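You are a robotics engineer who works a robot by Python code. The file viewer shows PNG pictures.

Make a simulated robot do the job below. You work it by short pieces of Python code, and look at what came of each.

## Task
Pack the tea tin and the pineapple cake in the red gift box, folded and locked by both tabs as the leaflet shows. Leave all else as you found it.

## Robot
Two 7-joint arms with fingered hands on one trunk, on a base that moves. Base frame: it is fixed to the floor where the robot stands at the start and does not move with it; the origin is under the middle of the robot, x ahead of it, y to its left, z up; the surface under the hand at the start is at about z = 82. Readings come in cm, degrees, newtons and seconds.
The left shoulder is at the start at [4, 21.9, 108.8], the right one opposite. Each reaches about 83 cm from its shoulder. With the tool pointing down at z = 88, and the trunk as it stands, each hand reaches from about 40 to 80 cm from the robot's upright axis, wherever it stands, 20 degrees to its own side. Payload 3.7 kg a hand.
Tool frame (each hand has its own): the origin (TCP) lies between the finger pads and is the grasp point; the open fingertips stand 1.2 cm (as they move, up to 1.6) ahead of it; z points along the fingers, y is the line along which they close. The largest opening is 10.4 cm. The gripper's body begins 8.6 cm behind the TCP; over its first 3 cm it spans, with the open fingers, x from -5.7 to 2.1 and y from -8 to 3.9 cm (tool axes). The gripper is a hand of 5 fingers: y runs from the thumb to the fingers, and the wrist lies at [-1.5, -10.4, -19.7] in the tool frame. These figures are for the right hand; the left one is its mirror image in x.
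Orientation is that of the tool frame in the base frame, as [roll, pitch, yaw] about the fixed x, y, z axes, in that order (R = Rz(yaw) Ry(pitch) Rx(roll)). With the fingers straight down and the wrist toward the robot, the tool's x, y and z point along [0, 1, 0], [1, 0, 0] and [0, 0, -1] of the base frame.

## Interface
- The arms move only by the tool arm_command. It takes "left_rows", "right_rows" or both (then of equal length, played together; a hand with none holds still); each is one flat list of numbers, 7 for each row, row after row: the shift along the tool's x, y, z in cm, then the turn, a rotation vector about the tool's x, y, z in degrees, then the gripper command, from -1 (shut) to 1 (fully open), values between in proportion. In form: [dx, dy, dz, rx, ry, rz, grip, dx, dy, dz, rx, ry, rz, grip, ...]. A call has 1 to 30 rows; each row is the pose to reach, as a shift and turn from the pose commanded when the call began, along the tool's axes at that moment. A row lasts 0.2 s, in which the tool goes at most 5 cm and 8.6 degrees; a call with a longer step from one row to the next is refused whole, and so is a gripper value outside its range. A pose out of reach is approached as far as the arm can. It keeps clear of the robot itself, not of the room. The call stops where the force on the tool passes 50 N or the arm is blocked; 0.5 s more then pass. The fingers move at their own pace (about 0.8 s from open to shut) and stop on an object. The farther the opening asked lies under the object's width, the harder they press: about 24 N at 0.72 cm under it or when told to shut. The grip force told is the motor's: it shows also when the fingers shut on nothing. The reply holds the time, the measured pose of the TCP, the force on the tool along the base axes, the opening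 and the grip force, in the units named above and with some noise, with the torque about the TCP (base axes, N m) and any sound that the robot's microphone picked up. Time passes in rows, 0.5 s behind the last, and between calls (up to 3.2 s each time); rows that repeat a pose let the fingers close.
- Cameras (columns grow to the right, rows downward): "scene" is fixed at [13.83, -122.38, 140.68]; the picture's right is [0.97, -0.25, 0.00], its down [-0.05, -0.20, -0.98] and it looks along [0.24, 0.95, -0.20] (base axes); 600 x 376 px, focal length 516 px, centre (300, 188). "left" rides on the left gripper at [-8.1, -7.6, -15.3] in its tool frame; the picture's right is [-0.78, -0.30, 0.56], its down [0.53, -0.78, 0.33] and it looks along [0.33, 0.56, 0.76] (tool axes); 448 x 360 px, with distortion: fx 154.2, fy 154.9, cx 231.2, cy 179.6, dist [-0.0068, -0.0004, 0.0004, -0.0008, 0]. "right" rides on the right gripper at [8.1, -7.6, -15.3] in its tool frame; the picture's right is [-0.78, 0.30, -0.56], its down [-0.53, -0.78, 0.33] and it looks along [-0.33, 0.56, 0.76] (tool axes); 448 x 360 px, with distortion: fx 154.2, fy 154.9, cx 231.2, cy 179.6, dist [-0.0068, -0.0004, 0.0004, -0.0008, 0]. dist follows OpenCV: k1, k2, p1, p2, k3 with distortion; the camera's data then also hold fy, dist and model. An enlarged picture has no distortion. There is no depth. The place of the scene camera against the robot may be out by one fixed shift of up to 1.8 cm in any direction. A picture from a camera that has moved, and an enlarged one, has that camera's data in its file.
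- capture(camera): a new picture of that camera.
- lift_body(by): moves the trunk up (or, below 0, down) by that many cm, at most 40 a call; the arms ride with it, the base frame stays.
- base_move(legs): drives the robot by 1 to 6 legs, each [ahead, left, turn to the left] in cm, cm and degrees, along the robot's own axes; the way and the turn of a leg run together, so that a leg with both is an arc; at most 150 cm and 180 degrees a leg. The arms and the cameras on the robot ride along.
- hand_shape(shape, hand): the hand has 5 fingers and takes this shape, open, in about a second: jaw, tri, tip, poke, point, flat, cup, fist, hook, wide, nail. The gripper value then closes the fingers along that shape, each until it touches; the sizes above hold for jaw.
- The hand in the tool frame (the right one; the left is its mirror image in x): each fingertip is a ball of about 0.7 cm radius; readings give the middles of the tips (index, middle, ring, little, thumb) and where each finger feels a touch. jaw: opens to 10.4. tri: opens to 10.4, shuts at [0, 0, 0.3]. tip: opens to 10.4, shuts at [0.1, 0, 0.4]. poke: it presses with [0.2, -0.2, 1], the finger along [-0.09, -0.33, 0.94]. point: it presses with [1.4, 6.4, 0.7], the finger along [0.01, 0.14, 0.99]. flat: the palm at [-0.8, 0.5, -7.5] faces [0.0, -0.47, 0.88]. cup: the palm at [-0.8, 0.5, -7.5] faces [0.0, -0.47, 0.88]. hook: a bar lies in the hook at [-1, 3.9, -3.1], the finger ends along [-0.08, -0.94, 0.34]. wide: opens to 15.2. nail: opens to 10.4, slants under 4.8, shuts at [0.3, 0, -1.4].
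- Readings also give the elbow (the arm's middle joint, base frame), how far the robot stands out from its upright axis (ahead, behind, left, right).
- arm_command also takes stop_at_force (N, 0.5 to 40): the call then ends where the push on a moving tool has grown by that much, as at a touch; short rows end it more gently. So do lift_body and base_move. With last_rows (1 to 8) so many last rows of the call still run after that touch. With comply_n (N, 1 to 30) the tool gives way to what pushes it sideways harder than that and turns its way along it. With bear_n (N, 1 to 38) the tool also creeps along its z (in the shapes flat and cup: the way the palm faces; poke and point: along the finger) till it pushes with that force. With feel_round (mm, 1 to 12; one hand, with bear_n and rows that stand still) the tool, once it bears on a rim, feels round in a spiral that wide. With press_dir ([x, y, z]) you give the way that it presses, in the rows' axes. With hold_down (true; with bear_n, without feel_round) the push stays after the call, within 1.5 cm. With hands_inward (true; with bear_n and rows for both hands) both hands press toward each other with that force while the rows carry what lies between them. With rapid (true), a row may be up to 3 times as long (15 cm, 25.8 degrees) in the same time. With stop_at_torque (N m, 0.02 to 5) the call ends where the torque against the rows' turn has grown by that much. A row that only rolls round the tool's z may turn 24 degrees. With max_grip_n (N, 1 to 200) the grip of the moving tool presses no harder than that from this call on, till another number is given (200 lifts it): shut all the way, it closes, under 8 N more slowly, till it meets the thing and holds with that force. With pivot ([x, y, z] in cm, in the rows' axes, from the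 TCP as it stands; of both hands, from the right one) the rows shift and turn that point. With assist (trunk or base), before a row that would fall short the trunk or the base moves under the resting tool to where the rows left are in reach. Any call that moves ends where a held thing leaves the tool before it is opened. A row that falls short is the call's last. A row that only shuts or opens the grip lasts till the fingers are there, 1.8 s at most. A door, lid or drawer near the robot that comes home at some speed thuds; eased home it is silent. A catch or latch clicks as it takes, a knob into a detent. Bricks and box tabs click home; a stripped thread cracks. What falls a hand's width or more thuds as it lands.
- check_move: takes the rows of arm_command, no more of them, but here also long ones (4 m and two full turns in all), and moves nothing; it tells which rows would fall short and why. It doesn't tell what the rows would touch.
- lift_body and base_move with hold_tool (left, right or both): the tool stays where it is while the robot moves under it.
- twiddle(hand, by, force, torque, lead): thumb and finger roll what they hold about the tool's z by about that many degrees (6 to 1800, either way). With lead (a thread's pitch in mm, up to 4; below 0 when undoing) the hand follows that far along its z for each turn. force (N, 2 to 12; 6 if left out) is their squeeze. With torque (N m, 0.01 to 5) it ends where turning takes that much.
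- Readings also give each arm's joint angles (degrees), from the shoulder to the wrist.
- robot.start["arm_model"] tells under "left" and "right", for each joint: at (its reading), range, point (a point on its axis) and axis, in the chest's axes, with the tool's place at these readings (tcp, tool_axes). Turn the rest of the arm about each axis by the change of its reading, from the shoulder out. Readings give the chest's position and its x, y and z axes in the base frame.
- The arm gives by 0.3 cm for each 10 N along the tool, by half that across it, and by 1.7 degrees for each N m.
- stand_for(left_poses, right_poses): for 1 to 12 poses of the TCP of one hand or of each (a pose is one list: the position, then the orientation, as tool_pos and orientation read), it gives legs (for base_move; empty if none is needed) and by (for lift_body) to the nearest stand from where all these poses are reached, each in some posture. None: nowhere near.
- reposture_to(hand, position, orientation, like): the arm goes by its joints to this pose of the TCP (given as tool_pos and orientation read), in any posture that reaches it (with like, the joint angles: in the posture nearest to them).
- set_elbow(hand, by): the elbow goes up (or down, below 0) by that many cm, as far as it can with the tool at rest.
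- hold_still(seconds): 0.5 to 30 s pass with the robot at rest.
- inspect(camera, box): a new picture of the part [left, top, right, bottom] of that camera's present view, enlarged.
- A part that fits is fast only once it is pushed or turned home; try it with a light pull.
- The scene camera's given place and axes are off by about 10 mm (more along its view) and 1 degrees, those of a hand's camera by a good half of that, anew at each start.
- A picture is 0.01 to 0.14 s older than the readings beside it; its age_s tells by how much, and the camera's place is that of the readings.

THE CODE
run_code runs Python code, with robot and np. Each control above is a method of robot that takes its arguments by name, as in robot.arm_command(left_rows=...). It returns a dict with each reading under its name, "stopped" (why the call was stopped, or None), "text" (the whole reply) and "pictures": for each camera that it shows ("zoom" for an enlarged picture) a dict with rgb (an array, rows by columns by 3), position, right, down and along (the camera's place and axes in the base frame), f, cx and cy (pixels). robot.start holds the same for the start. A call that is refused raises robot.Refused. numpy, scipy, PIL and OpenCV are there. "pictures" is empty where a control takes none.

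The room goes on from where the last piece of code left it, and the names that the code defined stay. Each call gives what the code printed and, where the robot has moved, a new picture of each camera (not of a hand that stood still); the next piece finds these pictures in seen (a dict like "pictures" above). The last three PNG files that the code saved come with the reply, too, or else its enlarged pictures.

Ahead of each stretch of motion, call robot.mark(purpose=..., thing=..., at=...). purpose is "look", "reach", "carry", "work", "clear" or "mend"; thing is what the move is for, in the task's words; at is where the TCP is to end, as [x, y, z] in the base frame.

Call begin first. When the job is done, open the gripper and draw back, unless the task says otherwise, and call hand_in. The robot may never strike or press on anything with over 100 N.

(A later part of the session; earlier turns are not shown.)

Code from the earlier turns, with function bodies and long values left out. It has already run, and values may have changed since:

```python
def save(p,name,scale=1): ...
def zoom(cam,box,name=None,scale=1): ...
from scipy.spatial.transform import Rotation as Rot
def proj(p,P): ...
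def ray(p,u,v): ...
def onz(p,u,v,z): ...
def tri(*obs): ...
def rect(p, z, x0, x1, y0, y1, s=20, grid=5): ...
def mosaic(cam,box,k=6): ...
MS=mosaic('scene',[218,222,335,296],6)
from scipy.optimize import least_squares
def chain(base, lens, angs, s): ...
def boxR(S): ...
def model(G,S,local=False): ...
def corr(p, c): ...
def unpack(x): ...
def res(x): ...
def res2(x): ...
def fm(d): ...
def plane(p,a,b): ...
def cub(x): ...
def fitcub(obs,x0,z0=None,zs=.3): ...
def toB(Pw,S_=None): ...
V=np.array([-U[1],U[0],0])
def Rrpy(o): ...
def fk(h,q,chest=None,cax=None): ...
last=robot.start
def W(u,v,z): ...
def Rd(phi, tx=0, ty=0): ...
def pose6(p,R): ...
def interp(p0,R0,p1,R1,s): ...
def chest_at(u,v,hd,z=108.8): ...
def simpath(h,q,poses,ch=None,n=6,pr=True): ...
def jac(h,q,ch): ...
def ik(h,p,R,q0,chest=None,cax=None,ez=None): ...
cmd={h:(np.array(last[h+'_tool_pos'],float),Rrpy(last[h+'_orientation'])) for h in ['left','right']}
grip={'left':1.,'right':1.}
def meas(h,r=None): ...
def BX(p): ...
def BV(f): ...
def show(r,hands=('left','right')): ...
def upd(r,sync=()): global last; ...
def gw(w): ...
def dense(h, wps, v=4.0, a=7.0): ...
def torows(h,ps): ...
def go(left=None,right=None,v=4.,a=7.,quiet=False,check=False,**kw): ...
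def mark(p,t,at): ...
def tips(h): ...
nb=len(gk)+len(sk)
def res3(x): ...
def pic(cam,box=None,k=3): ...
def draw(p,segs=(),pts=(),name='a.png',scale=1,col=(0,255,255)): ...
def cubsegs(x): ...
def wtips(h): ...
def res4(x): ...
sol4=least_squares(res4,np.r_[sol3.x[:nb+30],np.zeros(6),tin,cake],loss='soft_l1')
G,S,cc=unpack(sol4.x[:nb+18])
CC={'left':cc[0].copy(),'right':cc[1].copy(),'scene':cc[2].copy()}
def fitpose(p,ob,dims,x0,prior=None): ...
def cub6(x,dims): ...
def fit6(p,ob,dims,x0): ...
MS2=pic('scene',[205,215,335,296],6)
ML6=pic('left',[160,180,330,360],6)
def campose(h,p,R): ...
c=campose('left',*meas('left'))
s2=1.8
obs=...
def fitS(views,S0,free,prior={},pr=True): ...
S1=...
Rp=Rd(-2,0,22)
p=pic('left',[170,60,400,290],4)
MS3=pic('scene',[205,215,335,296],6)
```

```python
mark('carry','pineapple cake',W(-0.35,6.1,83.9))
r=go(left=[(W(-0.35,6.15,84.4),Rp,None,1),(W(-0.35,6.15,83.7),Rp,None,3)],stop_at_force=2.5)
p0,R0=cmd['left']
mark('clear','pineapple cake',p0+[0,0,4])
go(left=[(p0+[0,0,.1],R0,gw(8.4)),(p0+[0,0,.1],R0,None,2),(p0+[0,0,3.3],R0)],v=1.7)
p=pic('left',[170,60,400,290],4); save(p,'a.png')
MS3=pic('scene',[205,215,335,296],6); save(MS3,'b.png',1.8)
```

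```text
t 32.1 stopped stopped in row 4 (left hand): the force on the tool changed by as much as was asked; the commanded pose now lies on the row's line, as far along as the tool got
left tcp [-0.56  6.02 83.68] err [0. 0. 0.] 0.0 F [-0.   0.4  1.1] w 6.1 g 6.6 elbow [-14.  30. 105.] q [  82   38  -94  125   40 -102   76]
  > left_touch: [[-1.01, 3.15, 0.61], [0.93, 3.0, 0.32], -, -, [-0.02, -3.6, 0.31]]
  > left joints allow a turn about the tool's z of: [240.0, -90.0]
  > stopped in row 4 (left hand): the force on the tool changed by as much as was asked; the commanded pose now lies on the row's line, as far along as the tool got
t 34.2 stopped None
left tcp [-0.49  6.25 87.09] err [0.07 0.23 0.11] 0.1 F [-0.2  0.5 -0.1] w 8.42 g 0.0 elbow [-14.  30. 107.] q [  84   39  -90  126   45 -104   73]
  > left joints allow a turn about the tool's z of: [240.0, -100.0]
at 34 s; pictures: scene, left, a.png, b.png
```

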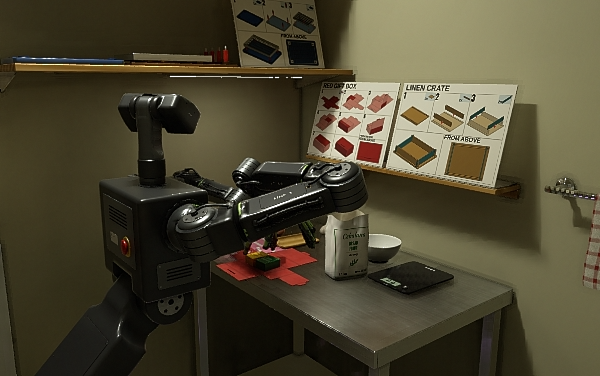

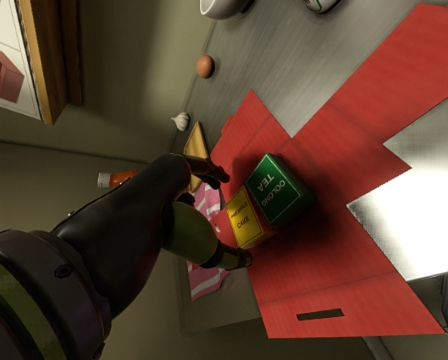

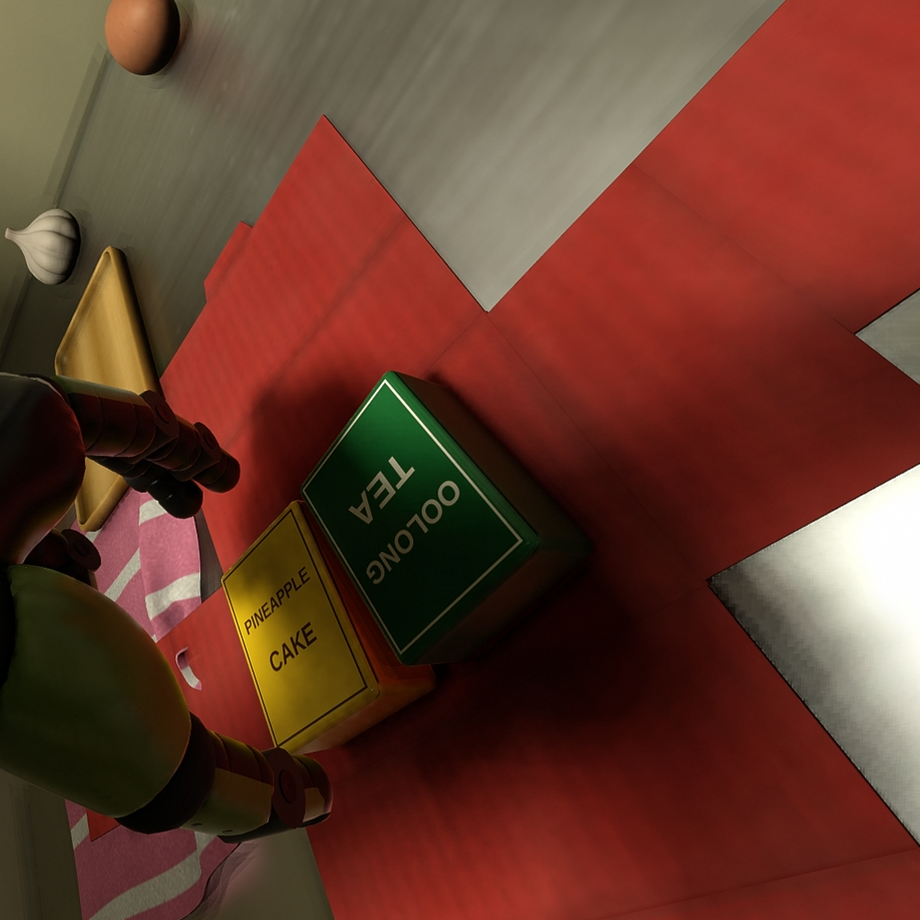

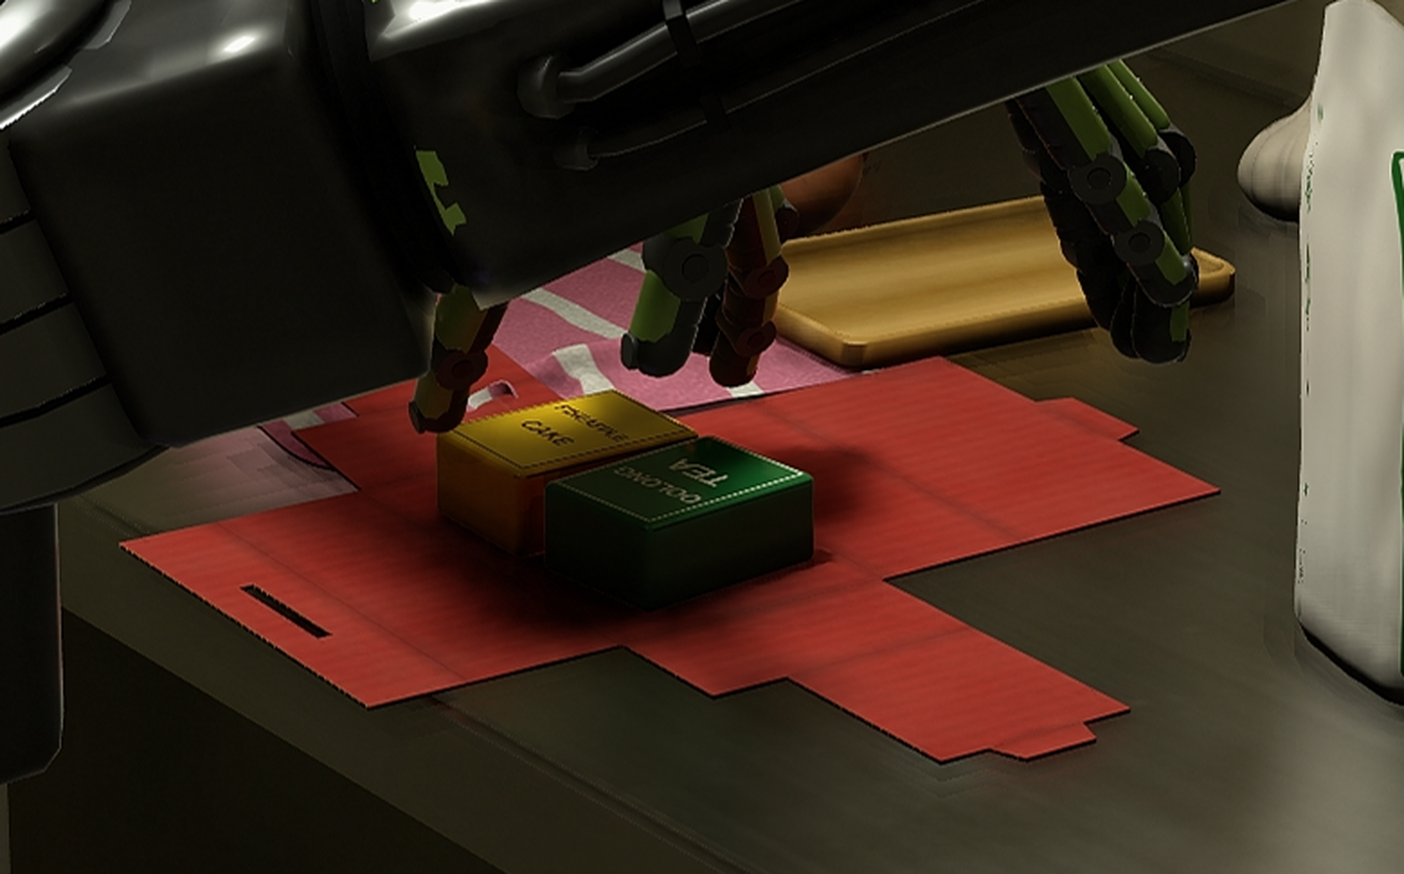

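```python
obs=dict(LipL=(119,544),LipR=(367,707),FFL=(360,490),FFR=(623,646),LWF=(294,430),LWN=(360,415),RWF=(715,695),RWN=(787,678),RFF=(941,761),RFB=(1131,708),FBR=(884,579),LidR=(1220,490),LidL=(940,357))
S1=fitS([(MS3,{k:(u/s2,v/s2) for k,(u,v) in obs.items()},1),(p,dict(FBR=(488,311),FFR=(705,580),RWN=(854,333),LidR=(324,114),LWB=(157,641),LFF=(90,840)),2)],S1,['x','y','z','yaw','roll','pitch','lw','lf'])
P1=model(G,S1)
for k in ['FBL','FBR','FFR','FFL','RFF','RFB','LFF','LFB','LidL','LidR','LipL']: print(k,BX(P1[k]).round(2),end='; ')
print()
def swivel(h,p,R,ch,q,ezs):
    for ez in ezs:
        qq,e=ik(h,p,R,q,*ch,ez=ez); print('  ',ez,qq.round(0),round(e,2),BX(fk(h,qq,*ch)[2][3]).round(0))
c0=np.array(last['chest position']); print(c0)
for dz in (0,8):
    ch=(c0+[0,0,dz],last['chest axes'])
    print('dz',dz)
    swivel('left',W(1.5,25,84.5),Rd(0,0,-10),ch,np.array([20,15,25,115,37,-106,1.]),[82+dz,86+dz,90+dz])
    q,_=ik('left',W(1.5,25,84.5),Rd(0,0,-10),np.array([20,15,25,115,37,-106,1.]),*ch,ez=82+dz)
    simpath('left',q,[(W(1,19,92.5),Rd(0,0,-15)),(W(1,11,94),Rd(0,0,-20)),(W(1,0,86.5),Rd(0,0,-35))],ch)
    simpath('right',np.array(last['right_joint angles']),[(W(0,-3,83),Rd(0,0,30)),(W(.5,-16.7,83),Rd(0,0,0)),(W(.5,-16.7,83),Rd(90,0,0))],ch)
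print(BV(Rd(0,0,-10)[:,2]),BV(Rd(0,0,30)[:,2]))
```

```text
x=40.60 y=35.61 z=82.57 yaw=21.33 roll=0.40 pitch=-0.22 lw=7.03 lf=0.09 | centre [-0.64  4.35 82.57] turn -2.1 rms 1.3 max 4.6
FBL [ 4.11 11.79 82.64]; FBR [ 3.54 -3.41 82.53]; FFR [-5.39 -3.08 82.5 ]; FFL [-4.82 12.12 82.6 ]; RFF [ -3.39 -15.53  82.67]; RFB [  3.08 -15.77  82.69]; LFF [-1.84 26.04 84.46]; LFB [ 4.63 25.8  84.48]; LidL [16.93 11.31 82.67]; LidR [16.37 -3.89 82.57]; LipL [-13.1   12.43  82.59]; 
[  6.69   4.65 108.91]
dz 0
   82 [  23.   17.   26.  114.   31. -108.   -7.] 0.0 [-27.  21.  82.]
   86 [ 14.  39.  12. 114.  49. -92.  12.] 0.0 [-32.  32.  86.]
   90 [ 12.  51.   6. 114.  56. -82.  20.] 0.0 [-34.  36.  90.]
[  31.   27.   14.  120.   44. -114.   17.] err 0.01 elbow [-24.  26.  86.] wrist [-10.  26. 111.] max v 26
[  34.   23.    3.  125.   44. -114.   32.] err 0.0 elbow [-22.  24.  86.] wrist [-10.  19. 112.] max v 26
[  18.    2.    2.  125.   30. -100.   27.] err 0.0 elbow [-29.  12.  79.] wrist [-10.  13. 102.] max v 26
[  80.   23.  -98.  115. -148.   64.  -63.] err 0.0 elbow [-11. -43. 103.] wrist [-10. -14.  99.] max v -43
[  93.   29. -106.  120. -133.   79.  -81.] err 0.0 elbow [-11. -46. 110.] wrist [-10. -18. 103.] max v -43
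[  64.   34.  -64.   97.  -90.   72. -171.] err 15.92 elbow [-15. -49.  98.] wrist [  3. -26. 103.] max v -43
dz 8
   90 [  7.  29.  15. 109.  41. -84.   2.] 0.0 [-35.  27.  90.]
   94 [  4.  42.   6. 109.  48. -74.  12.] 0.0 [-37.  33.  94.]
   98 [  4.  53.  -2. 109.  53. -65.  20.] 0.0 [-37.  36.  98.]
[ 16.  28.  12. 119.  43. -98.  15.] err 0.0 elbow [-31.  27.  91.] wrist [-10.  26. 111.] max v 27
[  20.   21.    4.  124.   38. -101.   24.] err 0.0 elbow [-28.  23.  90.] wrist [-10.  19. 112.] max v 27
[  8.   7.  -2. 119.  32. -82.  25.] err 0.0 elbow [-34.  15.  86.] wrist [-10.  13. 102.] max v 27
[  73.   21. -105.  108. -160.   57.  -58.] err 0.0 elbow [-11. -42. 107.] wrist [-10. -14.  99.] max v -42
[  86.   27. -114.  115. -144.   74.  -75.] err 0.0 elbow [-11. -45. 114.] wrist [-10. -18. 103.] max v -42
[ 111.   16. -146.   94. -163.  -23. -107.] err 6.52 elbow [-11. -40. 126.] wrist [  2. -24. 105.] max v -40
[ 1.11022302e-16 -1.73648178e-01 -9.84807753e-01] [ 1.38777878e-16  5.00000000e-01 -8.66025404e-01]
at 34 s; pictures: none, as the robot has not moved
```

```python
mark('clear','pineapple cake',cmd['left'][0]+[0,0,7])
r=upd(robot.lift_body(by=7),['left','right']); show(r)
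def boxpt(S_,u,v,z): return boxR(S_)@np.array([u,v,z])+np.array([S_['x'],S_['y'],S_['z']])
def lpt(S_,al,be,r_,u=None,dz=0):
    o,z=chain(G['b'],[G['hl']],[al,be],r_); return boxpt(S_,G['n']/2 if u is None else u,o,z+dz)
g0=lpt(S1,7,.1,8.7,dz=-.08); print(BX(g0))
Rl=Rd(-2.1,0,-10); hv=g0+[0,0,4]
q0=np.array(last['left_joint angles'])
for ez in (89,92):
    q1,e=ik('left',hv,Rl,np.array([7.,29,15,109,41,-84,2]),ez=ez); print(q1.round(0))
    for s in np.linspace(0,1,7):
        T,A,pts=fk('left',q0+(q1-q0)*s); print(BX(T).round(0),BX(pts[3]).round(0),end=' | ')
    print()
```

```text
t 35.6 stopped None
left tcp [-0.51  6.2  93.96] err [0. 0. 0.] 0.0 F [0.7 0.3 0.7] w 8.42 g 0.0 elbow [-14.  30. 114.] q [  85   39  -91  127   45 -104   74]
right tcp [-11.3  -23.81 105.56] err [0. 0. 0.] 0.0 F [-0.  -0.1  0.4] w 10.38 g 0.0 elbow [-16. -50. 127.] q [113  37 -86 142 -95 109 -56]
[ 1.36441894 25.0771113  84.272804  ]
[ 14.  26.  20. 112.  41. -97.  -1.]
[-0.  6. 94.] [-14.  29. 114.] | [ 1.  2. 96.] [-14.  29. 109.] | [ 2.  1. 97.] [-16.  28. 104.] | [ 4.  3. 98.] [-18.  27.  99.] | [ 5.  8. 96.] [-22.  27.  95.] | [ 5. 16. 93.] [-26.  26.  92.] | [ 1. 25. 88.] [-31.  26.  89.] | 
[ 10.  39.  13. 112.  49. -87.   8.]
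[-0.  6. 94.] [-14.  29. 114.] | [ 0.  3. 94.] [-15.  29. 109.] | [ 1.  2. 94.] [-17.  30. 104.] | [ 2.  4. 94.] [-20.  30. 100.] | [ 4.  9. 93.] [-24.  30.  96.] | [ 3. 16. 91.] [-29.  31.  94.] | [ 1. 25. 88.] [-34.  31.  92.] |
at 36 s; pictures: scene, right, left
```

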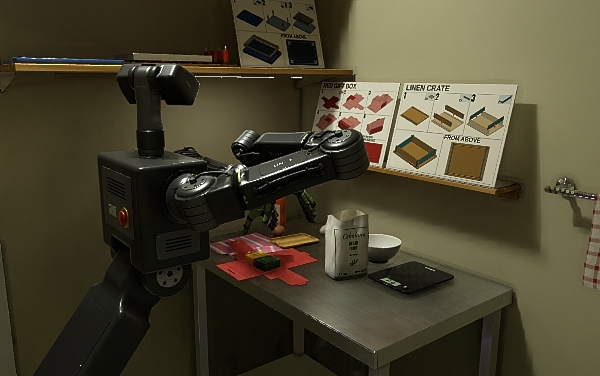

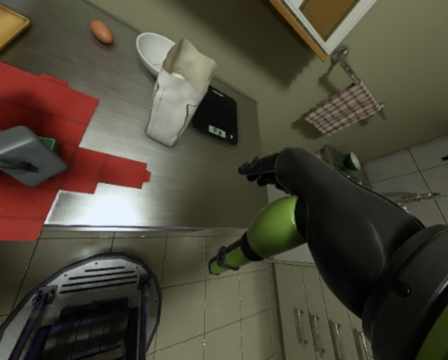

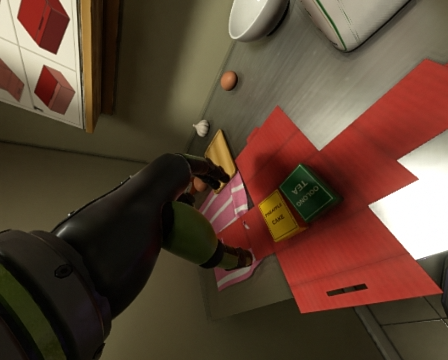

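```python
mark('reach','left flap of the red gift box',g0)
r=upd(robot.hand_shape(shape='tip',hand='left')); print(r['left_fingertips']); grip['left']=1.
p6=pose6(hv,Rl)
r=upd(robot.reposture_to(hand='left',position=p6[:3],orientation=p6[3:],like=[12.,32,16,112,45,-92,3])); cmd['left']=(hv,Rl); show(r)
def msegs(S_,which=None):
    P_=model(G,S_)
    ch=[['FBL','FBR','FFR','FFL','FBL'],['FBL','LWB','LWF','FFL'],['LWB','LFB','LFF','LWN'],['LS0F','LS0B','LS1B','LS1F','LS0F'],['FBR','RWB','RWF','FFR'],['RWB','RFB','RFF','RWN'],['RTbF','RTtF','RTtB','RTbB'],
        ['FFL','FWL','FWR','FFR'],['FWL','LipL','LipR','FWR'],['FS0L','FS0R','FS1R','FS1L','FS0L'],['FBL','BWL','BWR','FBR'],['BWL','LidL','LidR','BWR'],['BTbL','BTtL','BTtR','BTbR']]
    return [(P_[c[i]],P_[c[i+1]]) for c in ch for i in range(len(c)-1)]
p=pic('left',[150,20,448,300],4); draw(p,msegs(S1),wtips('left')); 
```

```text
[[-0.19, 5.65, 0.31], [0.93, -0.42, -4.15], [2.59, -0.71, -5.44], [3.59, -0.89, -6.22], [0.02, -5.89, 0.19]]
t 40.1 stopped None
left tcp [ 1.22 25.12 88.16] err [-0.15  0.05 -0.11] 0.3 F [-1.2 -0.2 -1. ] w 10.15 g 0.0 elbow [-34.  31.  91.] q [ 11  36  13 112  47 -88   7]
right tcp [-11.12 -23.86 105.62] err [ 0.19 -0.05  0.06] 0.1 F [-0.  -0.1 -0.9] w 10.38 g 0.1 elbow [-16. -50. 127.] q [113  37 -86 142 -95 109 -56]
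at 40 s; pictures: scene, left, a.png
```

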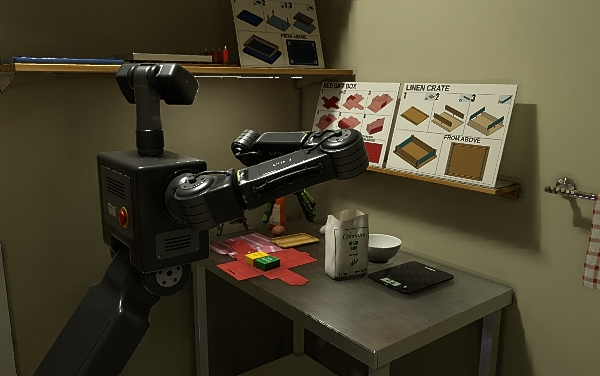

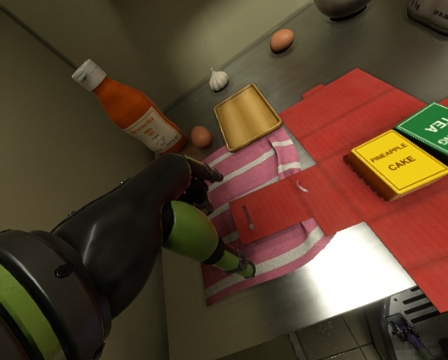

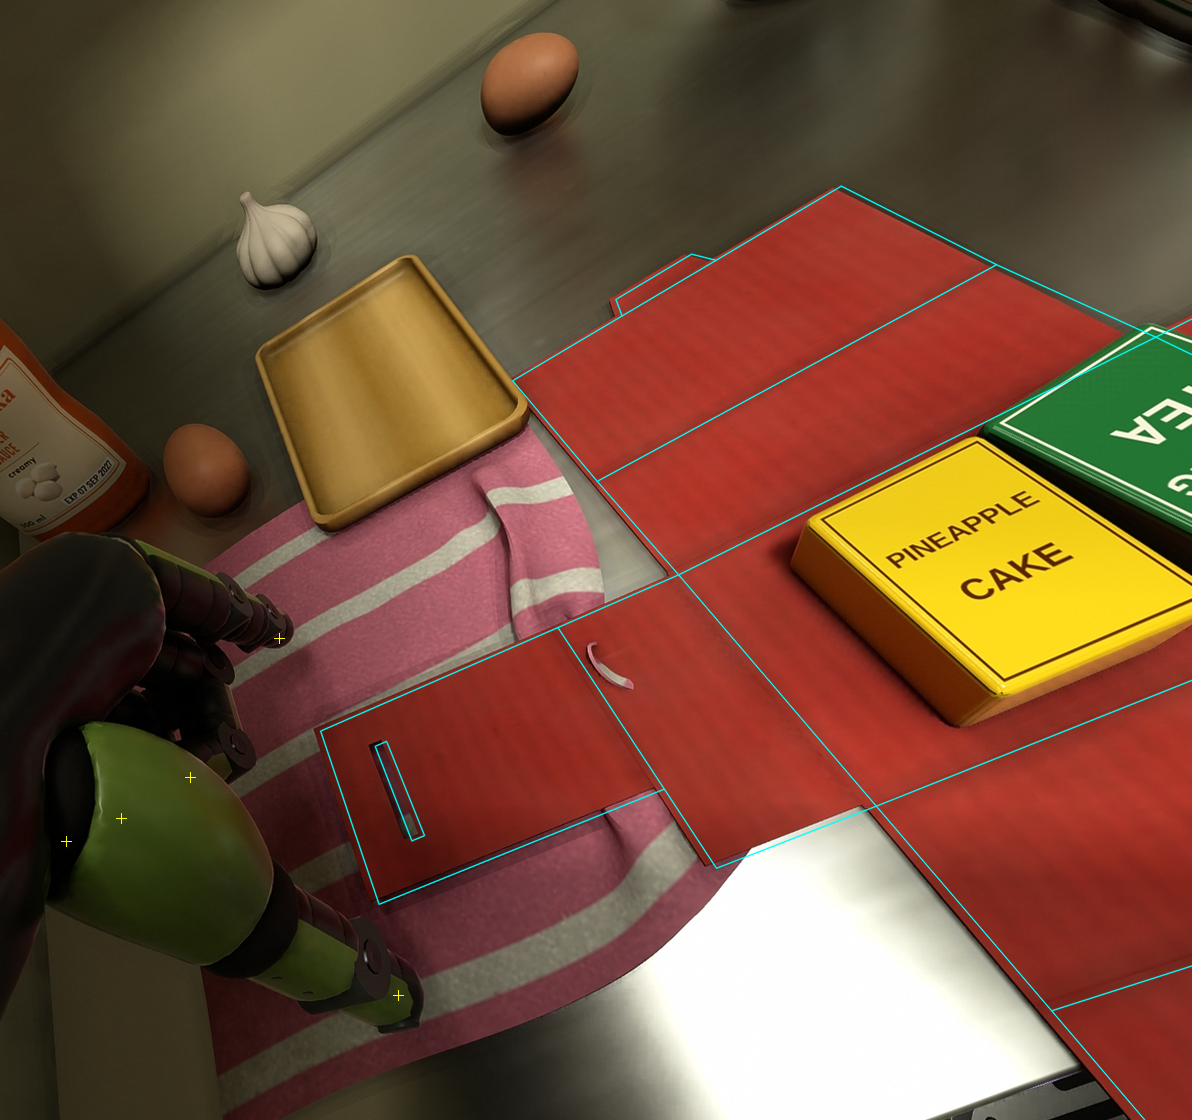

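```python
obs=dict(LidR=(838,190),BTtL=(609,301),BTbL=(614,321),FBL=(667,574),FFL=(862,806),LWF=(705,866),LWN=(654,791),LFF=(374,897),LFB=(314,731),LS1B=(369,743),LS0B=(381,739),LS0F=(420,834),LS1F=(406,839))
MS4=pic('scene',[205,215,335,296],6); save(MS4,'b.png',1.8)
S2=fitS([(p,obs,1.5)],S1,['x','y','z','yaw','roll','pitch','lw','lf'],dict(z=(82.55,.08),roll=(.4,.3),pitch=(-.2,.3)))
P2=model(G,S2)
for k in ['FBL','FBR','FFR','FFL','LFF','LFB','LidL']: print(k,BX(P2[k]).round(2),end='; ')
draw(MS4,msegs(S2),name='b.png',scale=1.8)
Rr=Rd(0,0,30); hold=boxpt(S2,0,-6.7,0); print(BX(hold))
mark('reach','floor of the red gift box',hold)
r=upd(robot.hand_shape(shape='nail',hand='right')); print(r['right_fingertips'])
go(right=[(W(-6,-14,97),Rd(-12,0,15),gw(3.0)),(hold+[0,0,4.5]-V*1.5,Rr,gw(3.0))]); print(last['right_fingertips'])
q=pic('right',[120,110,330,330],5); draw(q,msegs(S2),wtips('right'),'a.png')
MS5=pic('scene',[235,215,335,286],6); save(MS5,'c.png',2)
```

```text
x=40.70 y=35.87 z=82.48 yaw=21.39 roll=0.35 pitch=-0.23 lw=3.49 lf=6.40 | centre [-0.45  4.55 82.48] turn -2.1 rms 1.2 max 3.8
FBL [ 4.29 11.99 82.54]; FBR [ 3.74 -3.22 82.45]; FFR [-5.19 -2.89 82.41]; FFL [-4.63 12.31 82.51]; LFF [-1.67 26.19 84.52]; LFB [ 4.8  25.96 84.55]; LidL [17.12 11.52 82.58]; [-0.68922108 -2.1487497  82.43732653]
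[[0.01, 5.76, 0.17], [-0.96, -0.4, -4.54], [-2.63, -0.74, -5.31], [-3.59, -0.98, -5.57], [-0.01, -5.94, 0.14]]
t 44.0 stopped None
right tcp [-0.39 -3.93 87.09] err [ 0.3  -0.28  0.15] 0.2 F [-0.4 -0.5 -0.1] w 3.06 g 0.0 elbow [-11. -43. 112.] q [  82   24 -107  115 -153   59  -56]
  > right joints allow a turn about the tool's z of: [320.0, -150.0]
[[0.22, 2.31, -1.38], [-0.84, -0.43, -4.59], [-2.46, -0.85, -5.51], [-3.62, -0.91, -6.22], [0.18, -2.38, -1.53]]
at 44 s; pictures: scene, right, b.png, a.png, c.png
```

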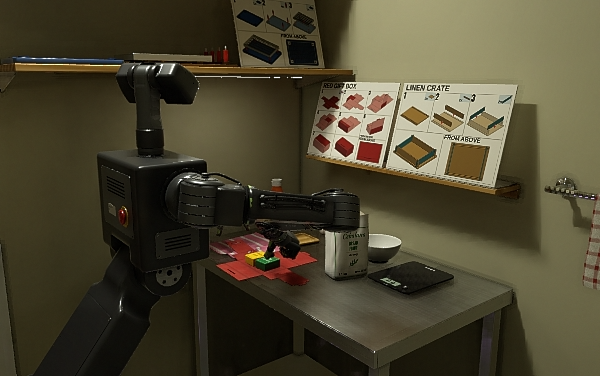

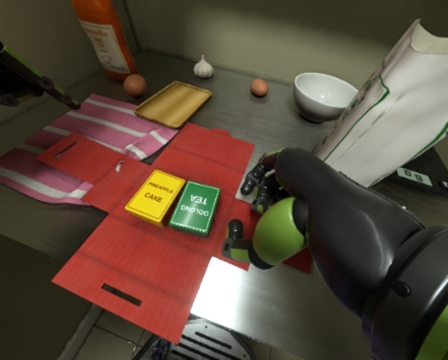

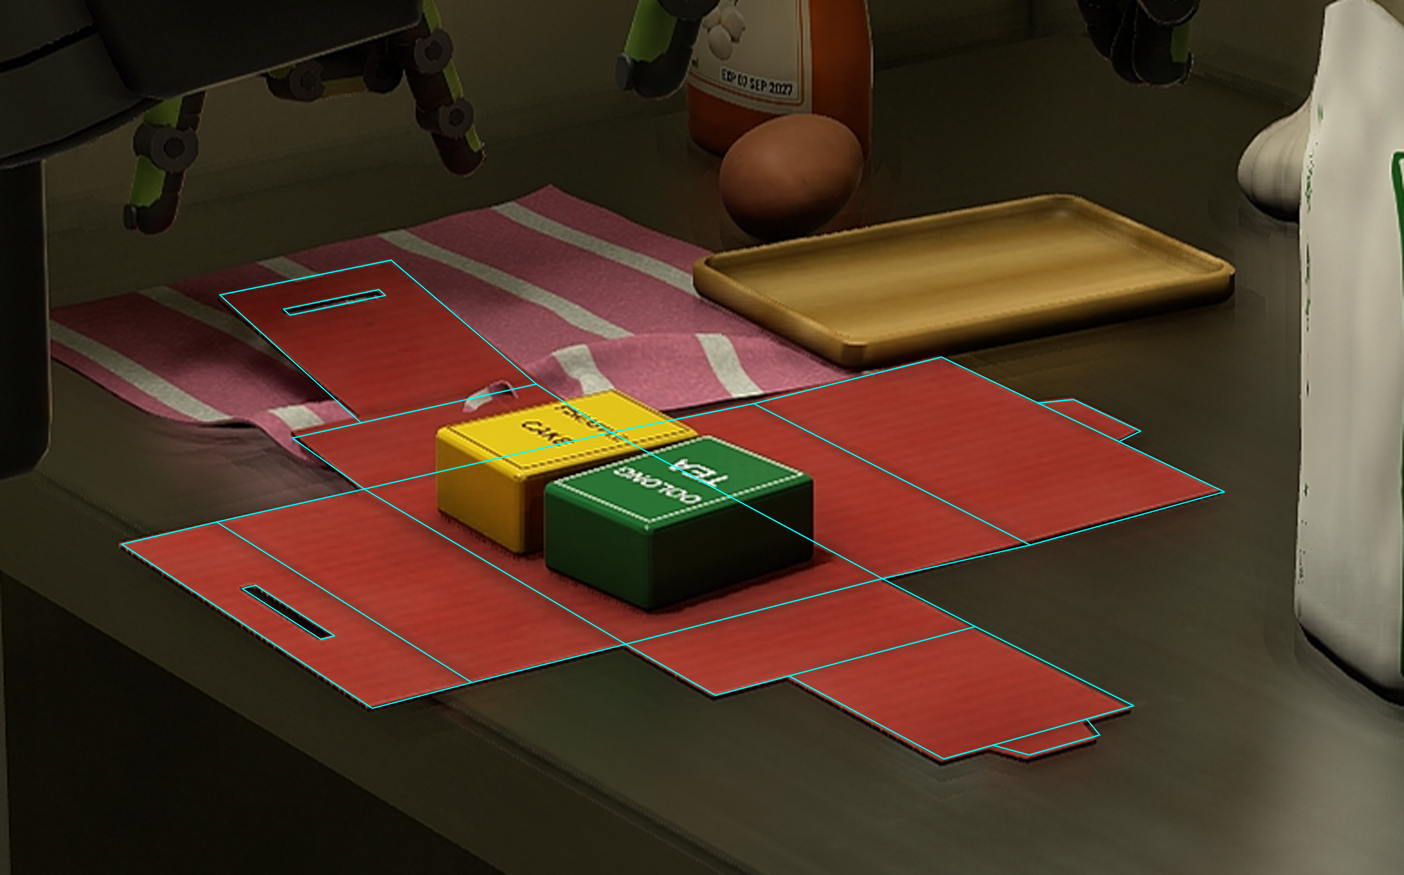

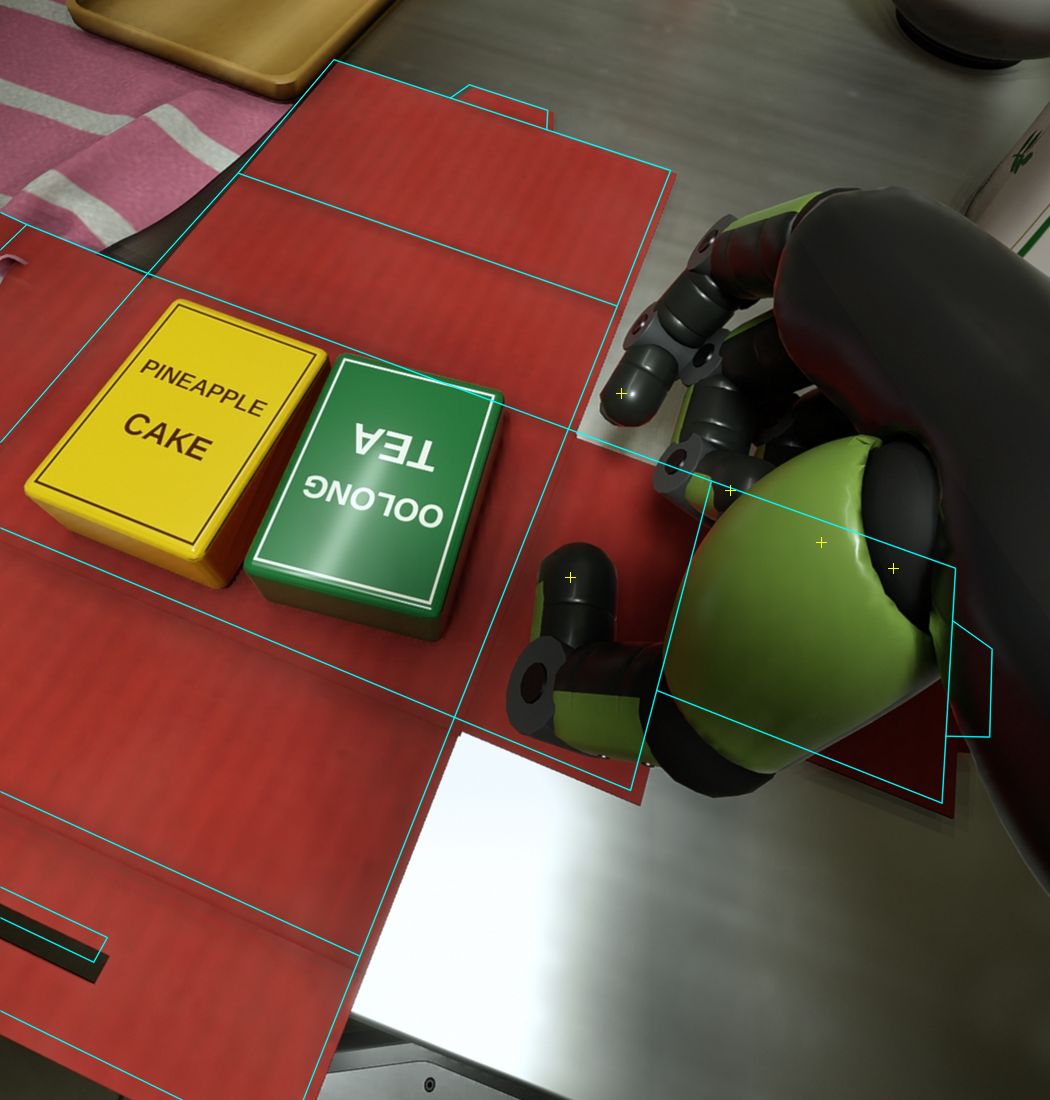

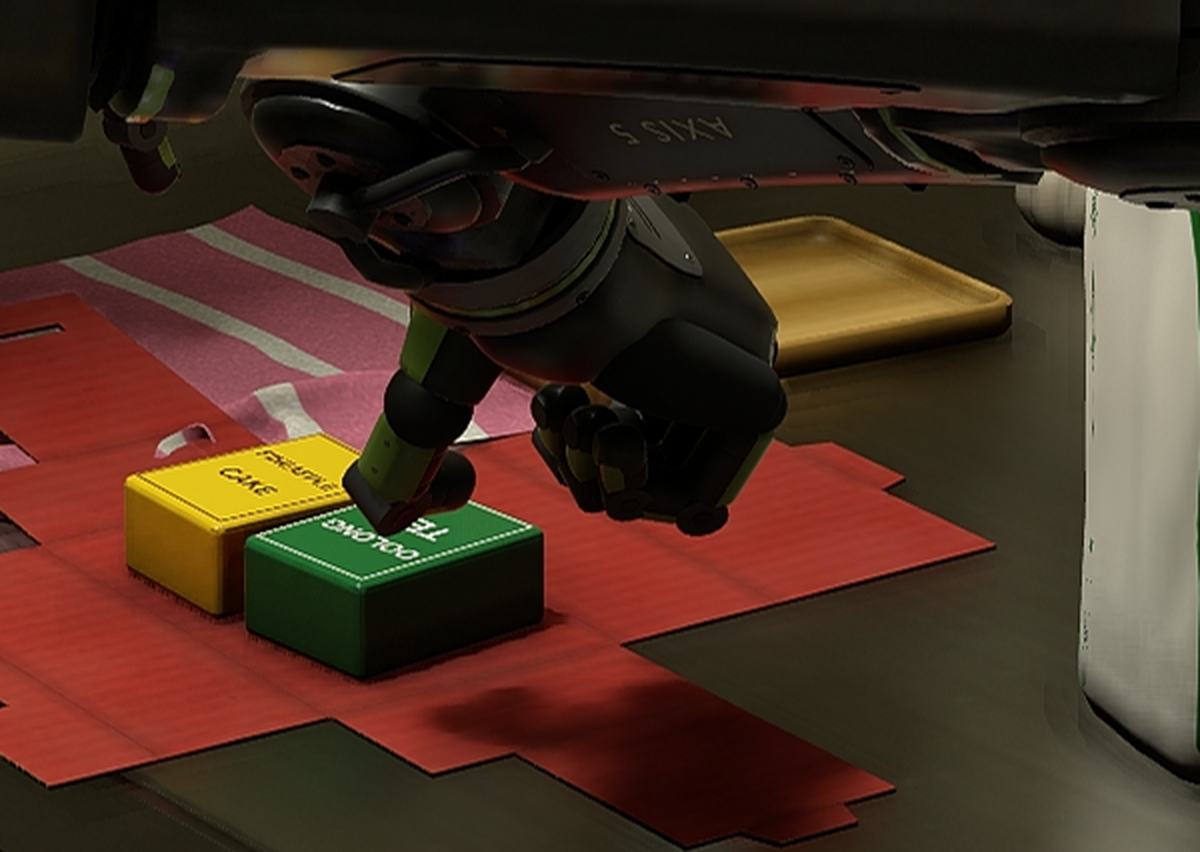

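```python
def uncorr(p,c):
    A=np.stack([p['right'],p['down'],p['along']],1); A0=A@Rot.from_rotvec(np.radians(c[3:6])).as_matrix().T
    q=dict(p); q['right'],q['down'],q['along']=A0[:,0],A0[:,1],A0[:,2]; q['position']=p['position']-A0@c[:3]; return q
MLb=uncorr(p,CC['left']); MRb=uncorr(q,CC['right']); MSb=uncorr(MS3,CC['scene'])
oLb=obs; oRb=dict(FBR=(577,437),FFR=(461,731),RWF=(641,805),RFF=(954,818),LidR=(676,174),BTtR=(553,113),FBL=(147,274),FS0R=(110,956),FS1R=(96,983))
oSb={k:(u/s2,v/s2) for k,(u,v) in dict(LipL=(119,544),LipR=(367,707),FFL=(360,490),FFR=(623,646),LWF=(294,430),RWF=(715,695),RWN=(787,678),RFF=(941,761),RFB=(1131,708),FBR=(884,579),LidR=(1220,490),LidL=(940,357)).items()}
ftR=wtips('right'); ftL=wtips('left')
fb_=['x','y','z','yaw','roll','pitch','lw','lf','rw','rf']
n4=len(sol4.x)
def res5(x):
    r=list(res4(x[:n4])); G_,S_,c=unpack(x[:nb+18]); Sb=dict(S_); Sb.update(zip(fb_,x[n4:n4+10])); e=x[n4+10:].reshape(3,6); P_=model(G_,Sb)
    for qq,o,s in [(corr(MLb,c[0]+e[0]),oLb,1.5),(corr(MRb,c[1]+e[1]),oRb,1.5),(corr(MSb,c[2]),oSb,.7)]:
        ks=list(o); r+=list(((proj(qq,[P_[k] for k in ks])-np.array([o[k] for k in ks]))/s).ravel())
    qq=corr(MRb,c[1]); r+=list((proj(qq,ftR[0])[0]-(627,397))/4)+list((proj(qq,ftR[4])[0]-(578,581))/4)
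    for i in range(3): r+=list(e[i,:3]/.08)+list(e[i,3:]/.1)
    return np.array(r)
sol5=least_squares(res5,np.r_[sol4.x,[S2[k] for k in fb_],np.zeros(18)],loss='soft_l1'); G,S,cc=unpack(sol5.x[:nb+18]); S2=dict(S); S2.update(zip(fb_,sol5.x[n4:n4+10]))
sd=np.sqrt(np.diag(np.linalg.inv(sol5.jac.T@sol5.jac)))
print(fm(G)); print(fm(S2)); print(cc.round(2),sd[nb:nb+18].reshape(3,6).round(2),sol5.x[n4+10:].round(2)); print(np.sqrt(np.mean(sol5.fun**2)),np.abs(sol5.fun).max())
CC={'left':cc[0].copy(),'right':cc[1].copy(),'scene':cc[2].copy()}
P2=model(G,S2)
for k in ['FBL','FBR','FFR','FFL','LFF','LFB','LidL','RFF','RFB']: print(k,BX(P2[k]).round(2),end='; ')
q=corr(MRb,CC['right']); draw(q,msegs(S2),wtips('right'),'a.png')
print([BX(onz(q,u,v,85.02)).round(2) for u,v in [(506,393),(438,621),(243,572),(342,352),(330,355),(178,297),(23,489),(200,563)]])
```

```text
a=4.46 b=7.60 hl=4.58 hr=4.75 hf=5.10 hb=5.41 n=2.46 ll=9.54 lr=7.59 lip=3.19 lid=7.40 tl=1.15 rtb=1.60 rtt=1.20 btb=2.18 btt=1.80 ls0=7.35 ls1=7.81 lsw=1.80 fs0=1.47 fs1=1.93 fsw=2.38
x=40.65 y=35.76 z=82.43 yaw=21.42 lw=7.02 lf=1.28 rw=0.69 rf=0.27 rt=-0.14 fw=0.24 fl=0.22 bw=-1.38 bl=2.27 bt=-0.66 roll=0.42 pitch=-0.35
[[ 0.19 -0.44  0.07  0.11 -0.21  0.08]
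 [-0.38 -0.15  0.53 -0.33 -0.02 -0.41]
 [-1.6  -1.53  0.13 -0.41  0.27 -0.42]] [[0.09 0.09 0.13 0.16 0.15 0.13]
 [0.08 0.08 0.16 0.15 0.18 0.11]
 [0.41 0.46 0.52 0.15 0.14 0.15]] [ 0.04 -0.   -0.13 -0.01  0.04 -0.01 -0.06 -0.04  0.1  -0.    0.02  0.01
  0.    0.    0.    0.    0.    0.  ]
0.9536328947719804 3.357155889087456
FBL [ 4.19 11.91 82.52]; FBR [ 3.65 -3.29 82.4 ]; FFR [-5.28 -2.97 82.35]; FFL [-4.73 12.23 82.46]; LFF [-1.78 26.11 84.52]; LFB [ 4.68 25.87 84.56]; LidL [16.99 11.45 82.58]; RFF [ -3.26 -15.39  82.46]; RFB [  3.2  -15.62  82.5 ]; [array([ 2.84, -1.17, 85.02]), array([-3.63, -1.77, 85.02]), array([-4.09,  3.05, 85.02]), array([ 2.44,  3.69, 85.02]), array([ 2.22,  3.95, 85.02]), array([ 2.46,  8.92, 85.02]), array([-4.02,  9.06, 85.02]), array([-4.23,  4.1 , 85.02])]
at 44 s; pictures: a.png
```

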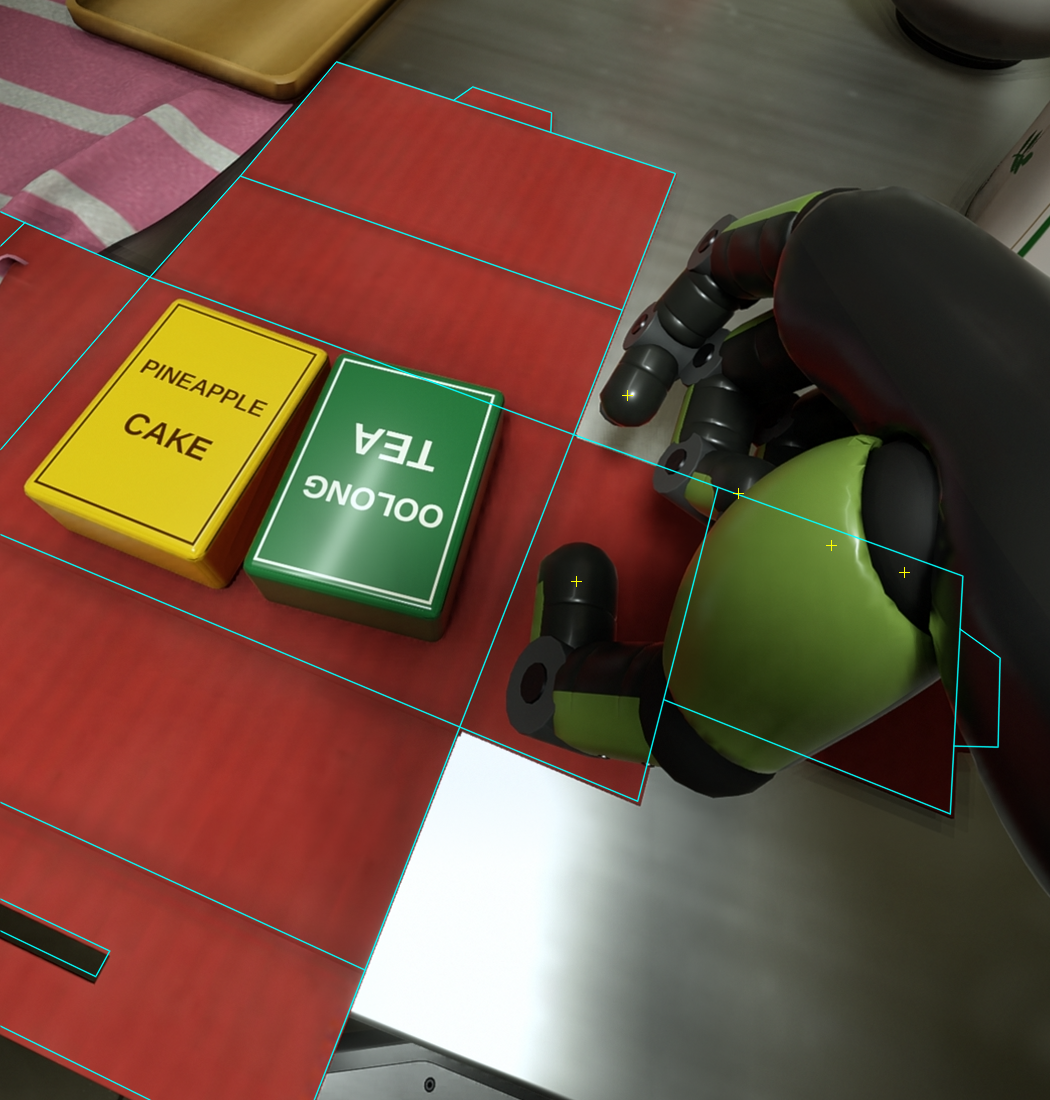

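```python
Rr=Rd(0,0,30); ph=W(-0.6,0.3,84.75)
g0=lpt(S2,S2['lw'],S2['lf'],8.65,dz=-.08); Rl=Rd(-2.06,0,-10)
tl=g0-Rl@np.array([-.1,0,.4])
mark('reach','left flap of the red gift box',tl)
go(right=[(W(-0.55,-0.5,86),Rr),(ph,Rr)],left=[(tl+[0,0,1.5],Rl,gw(8.0),2),(tl,Rl,gw(8.0),1)],v=2)
def press(h,n,d=(0,0,-1),rows=4,hold=True):
    p0,R0=cmd[h]; kw=dict(hold_down=True) if hold else {}
    return go(**{h:[(p0,R0,None,rows)]},bear_n=n,press_dir=[float(x) for x in R0.T@np.array(d,float)],**kw)
mark('work','floor of the red gift box',ph)
r=press('right',5); print(tips('right').round(2)); print(tips('left').round(2),BX(g0))
p=pic('left',[170,140,380,310],5); draw(p,msegs(S2),wtips('left'))
MS5=pic('scene',[205,215,305,276],6); save(MS5,'c.png',2)
```

```text
t 45.1 stopped None
left tcp [ 1.34 25.28 84.74] err [-0.09 -0.    0.04] 0.2 F [ 0.2 -0.1  0.7] w 8.74 g 0.1 elbow [-35.  30.  90.] q [  7  34  13 110  46 -83   4]
right tcp [-0.53  0.1  84.86] err [ 0.07 -0.2   0.11] 0.2 F [ 0.4  0.  -0.3] w 3.06 g 0.0 elbow [-10. -39. 110.] q [  79   16 -107  109 -155   60  -54]
  > left joints allow a turn about the tool's z of: [180.0, -70.0]
  > right joints allow a turn about the tool's z of: [310.0, -160.0]
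t 46.5 stopped None
right tcp [-0.65  0.25 84.44] err [0. 0. 0.] 0.0 F [ 0.2 -1.5  6.7] w 3.05 g 0.1 elbow [-10. -39. 109.] q [  78   16 -107  108 -156   60  -54]
  > left_mean force: [-0.17, 0.07, -0.16]
  > right_mean force: [0.18, 0.1, 2.14]
  > right_still pressing with: 5
  > right_touch: [[-0.25, 1.72, -0.75], -, -, -, [-0.17, -2.5, -0.83]]
  > right joints allow a turn about the tool's z of: [310.0, -160.0]
[[ 1.53 -0.29 85.76]
 [-1.08 -2.78 87.99]
 [-1.5  -4.65 87.97]
 [-1.56 -6.01 88.  ]
 [-2.96 -0.34 85.92]]
[[ 5.93 25.03 84.4 ]
 [ 1.01 26.99 89.3 ]
 [ 0.75 28.82 89.65]
 [ 0.73 29.93 90.13]
 [-3.43 25.38 84.47]] [ 1.41953079 25.11355391 84.32228876]
at 46 s; pictures: scene, right, left, a.png, c.png
```

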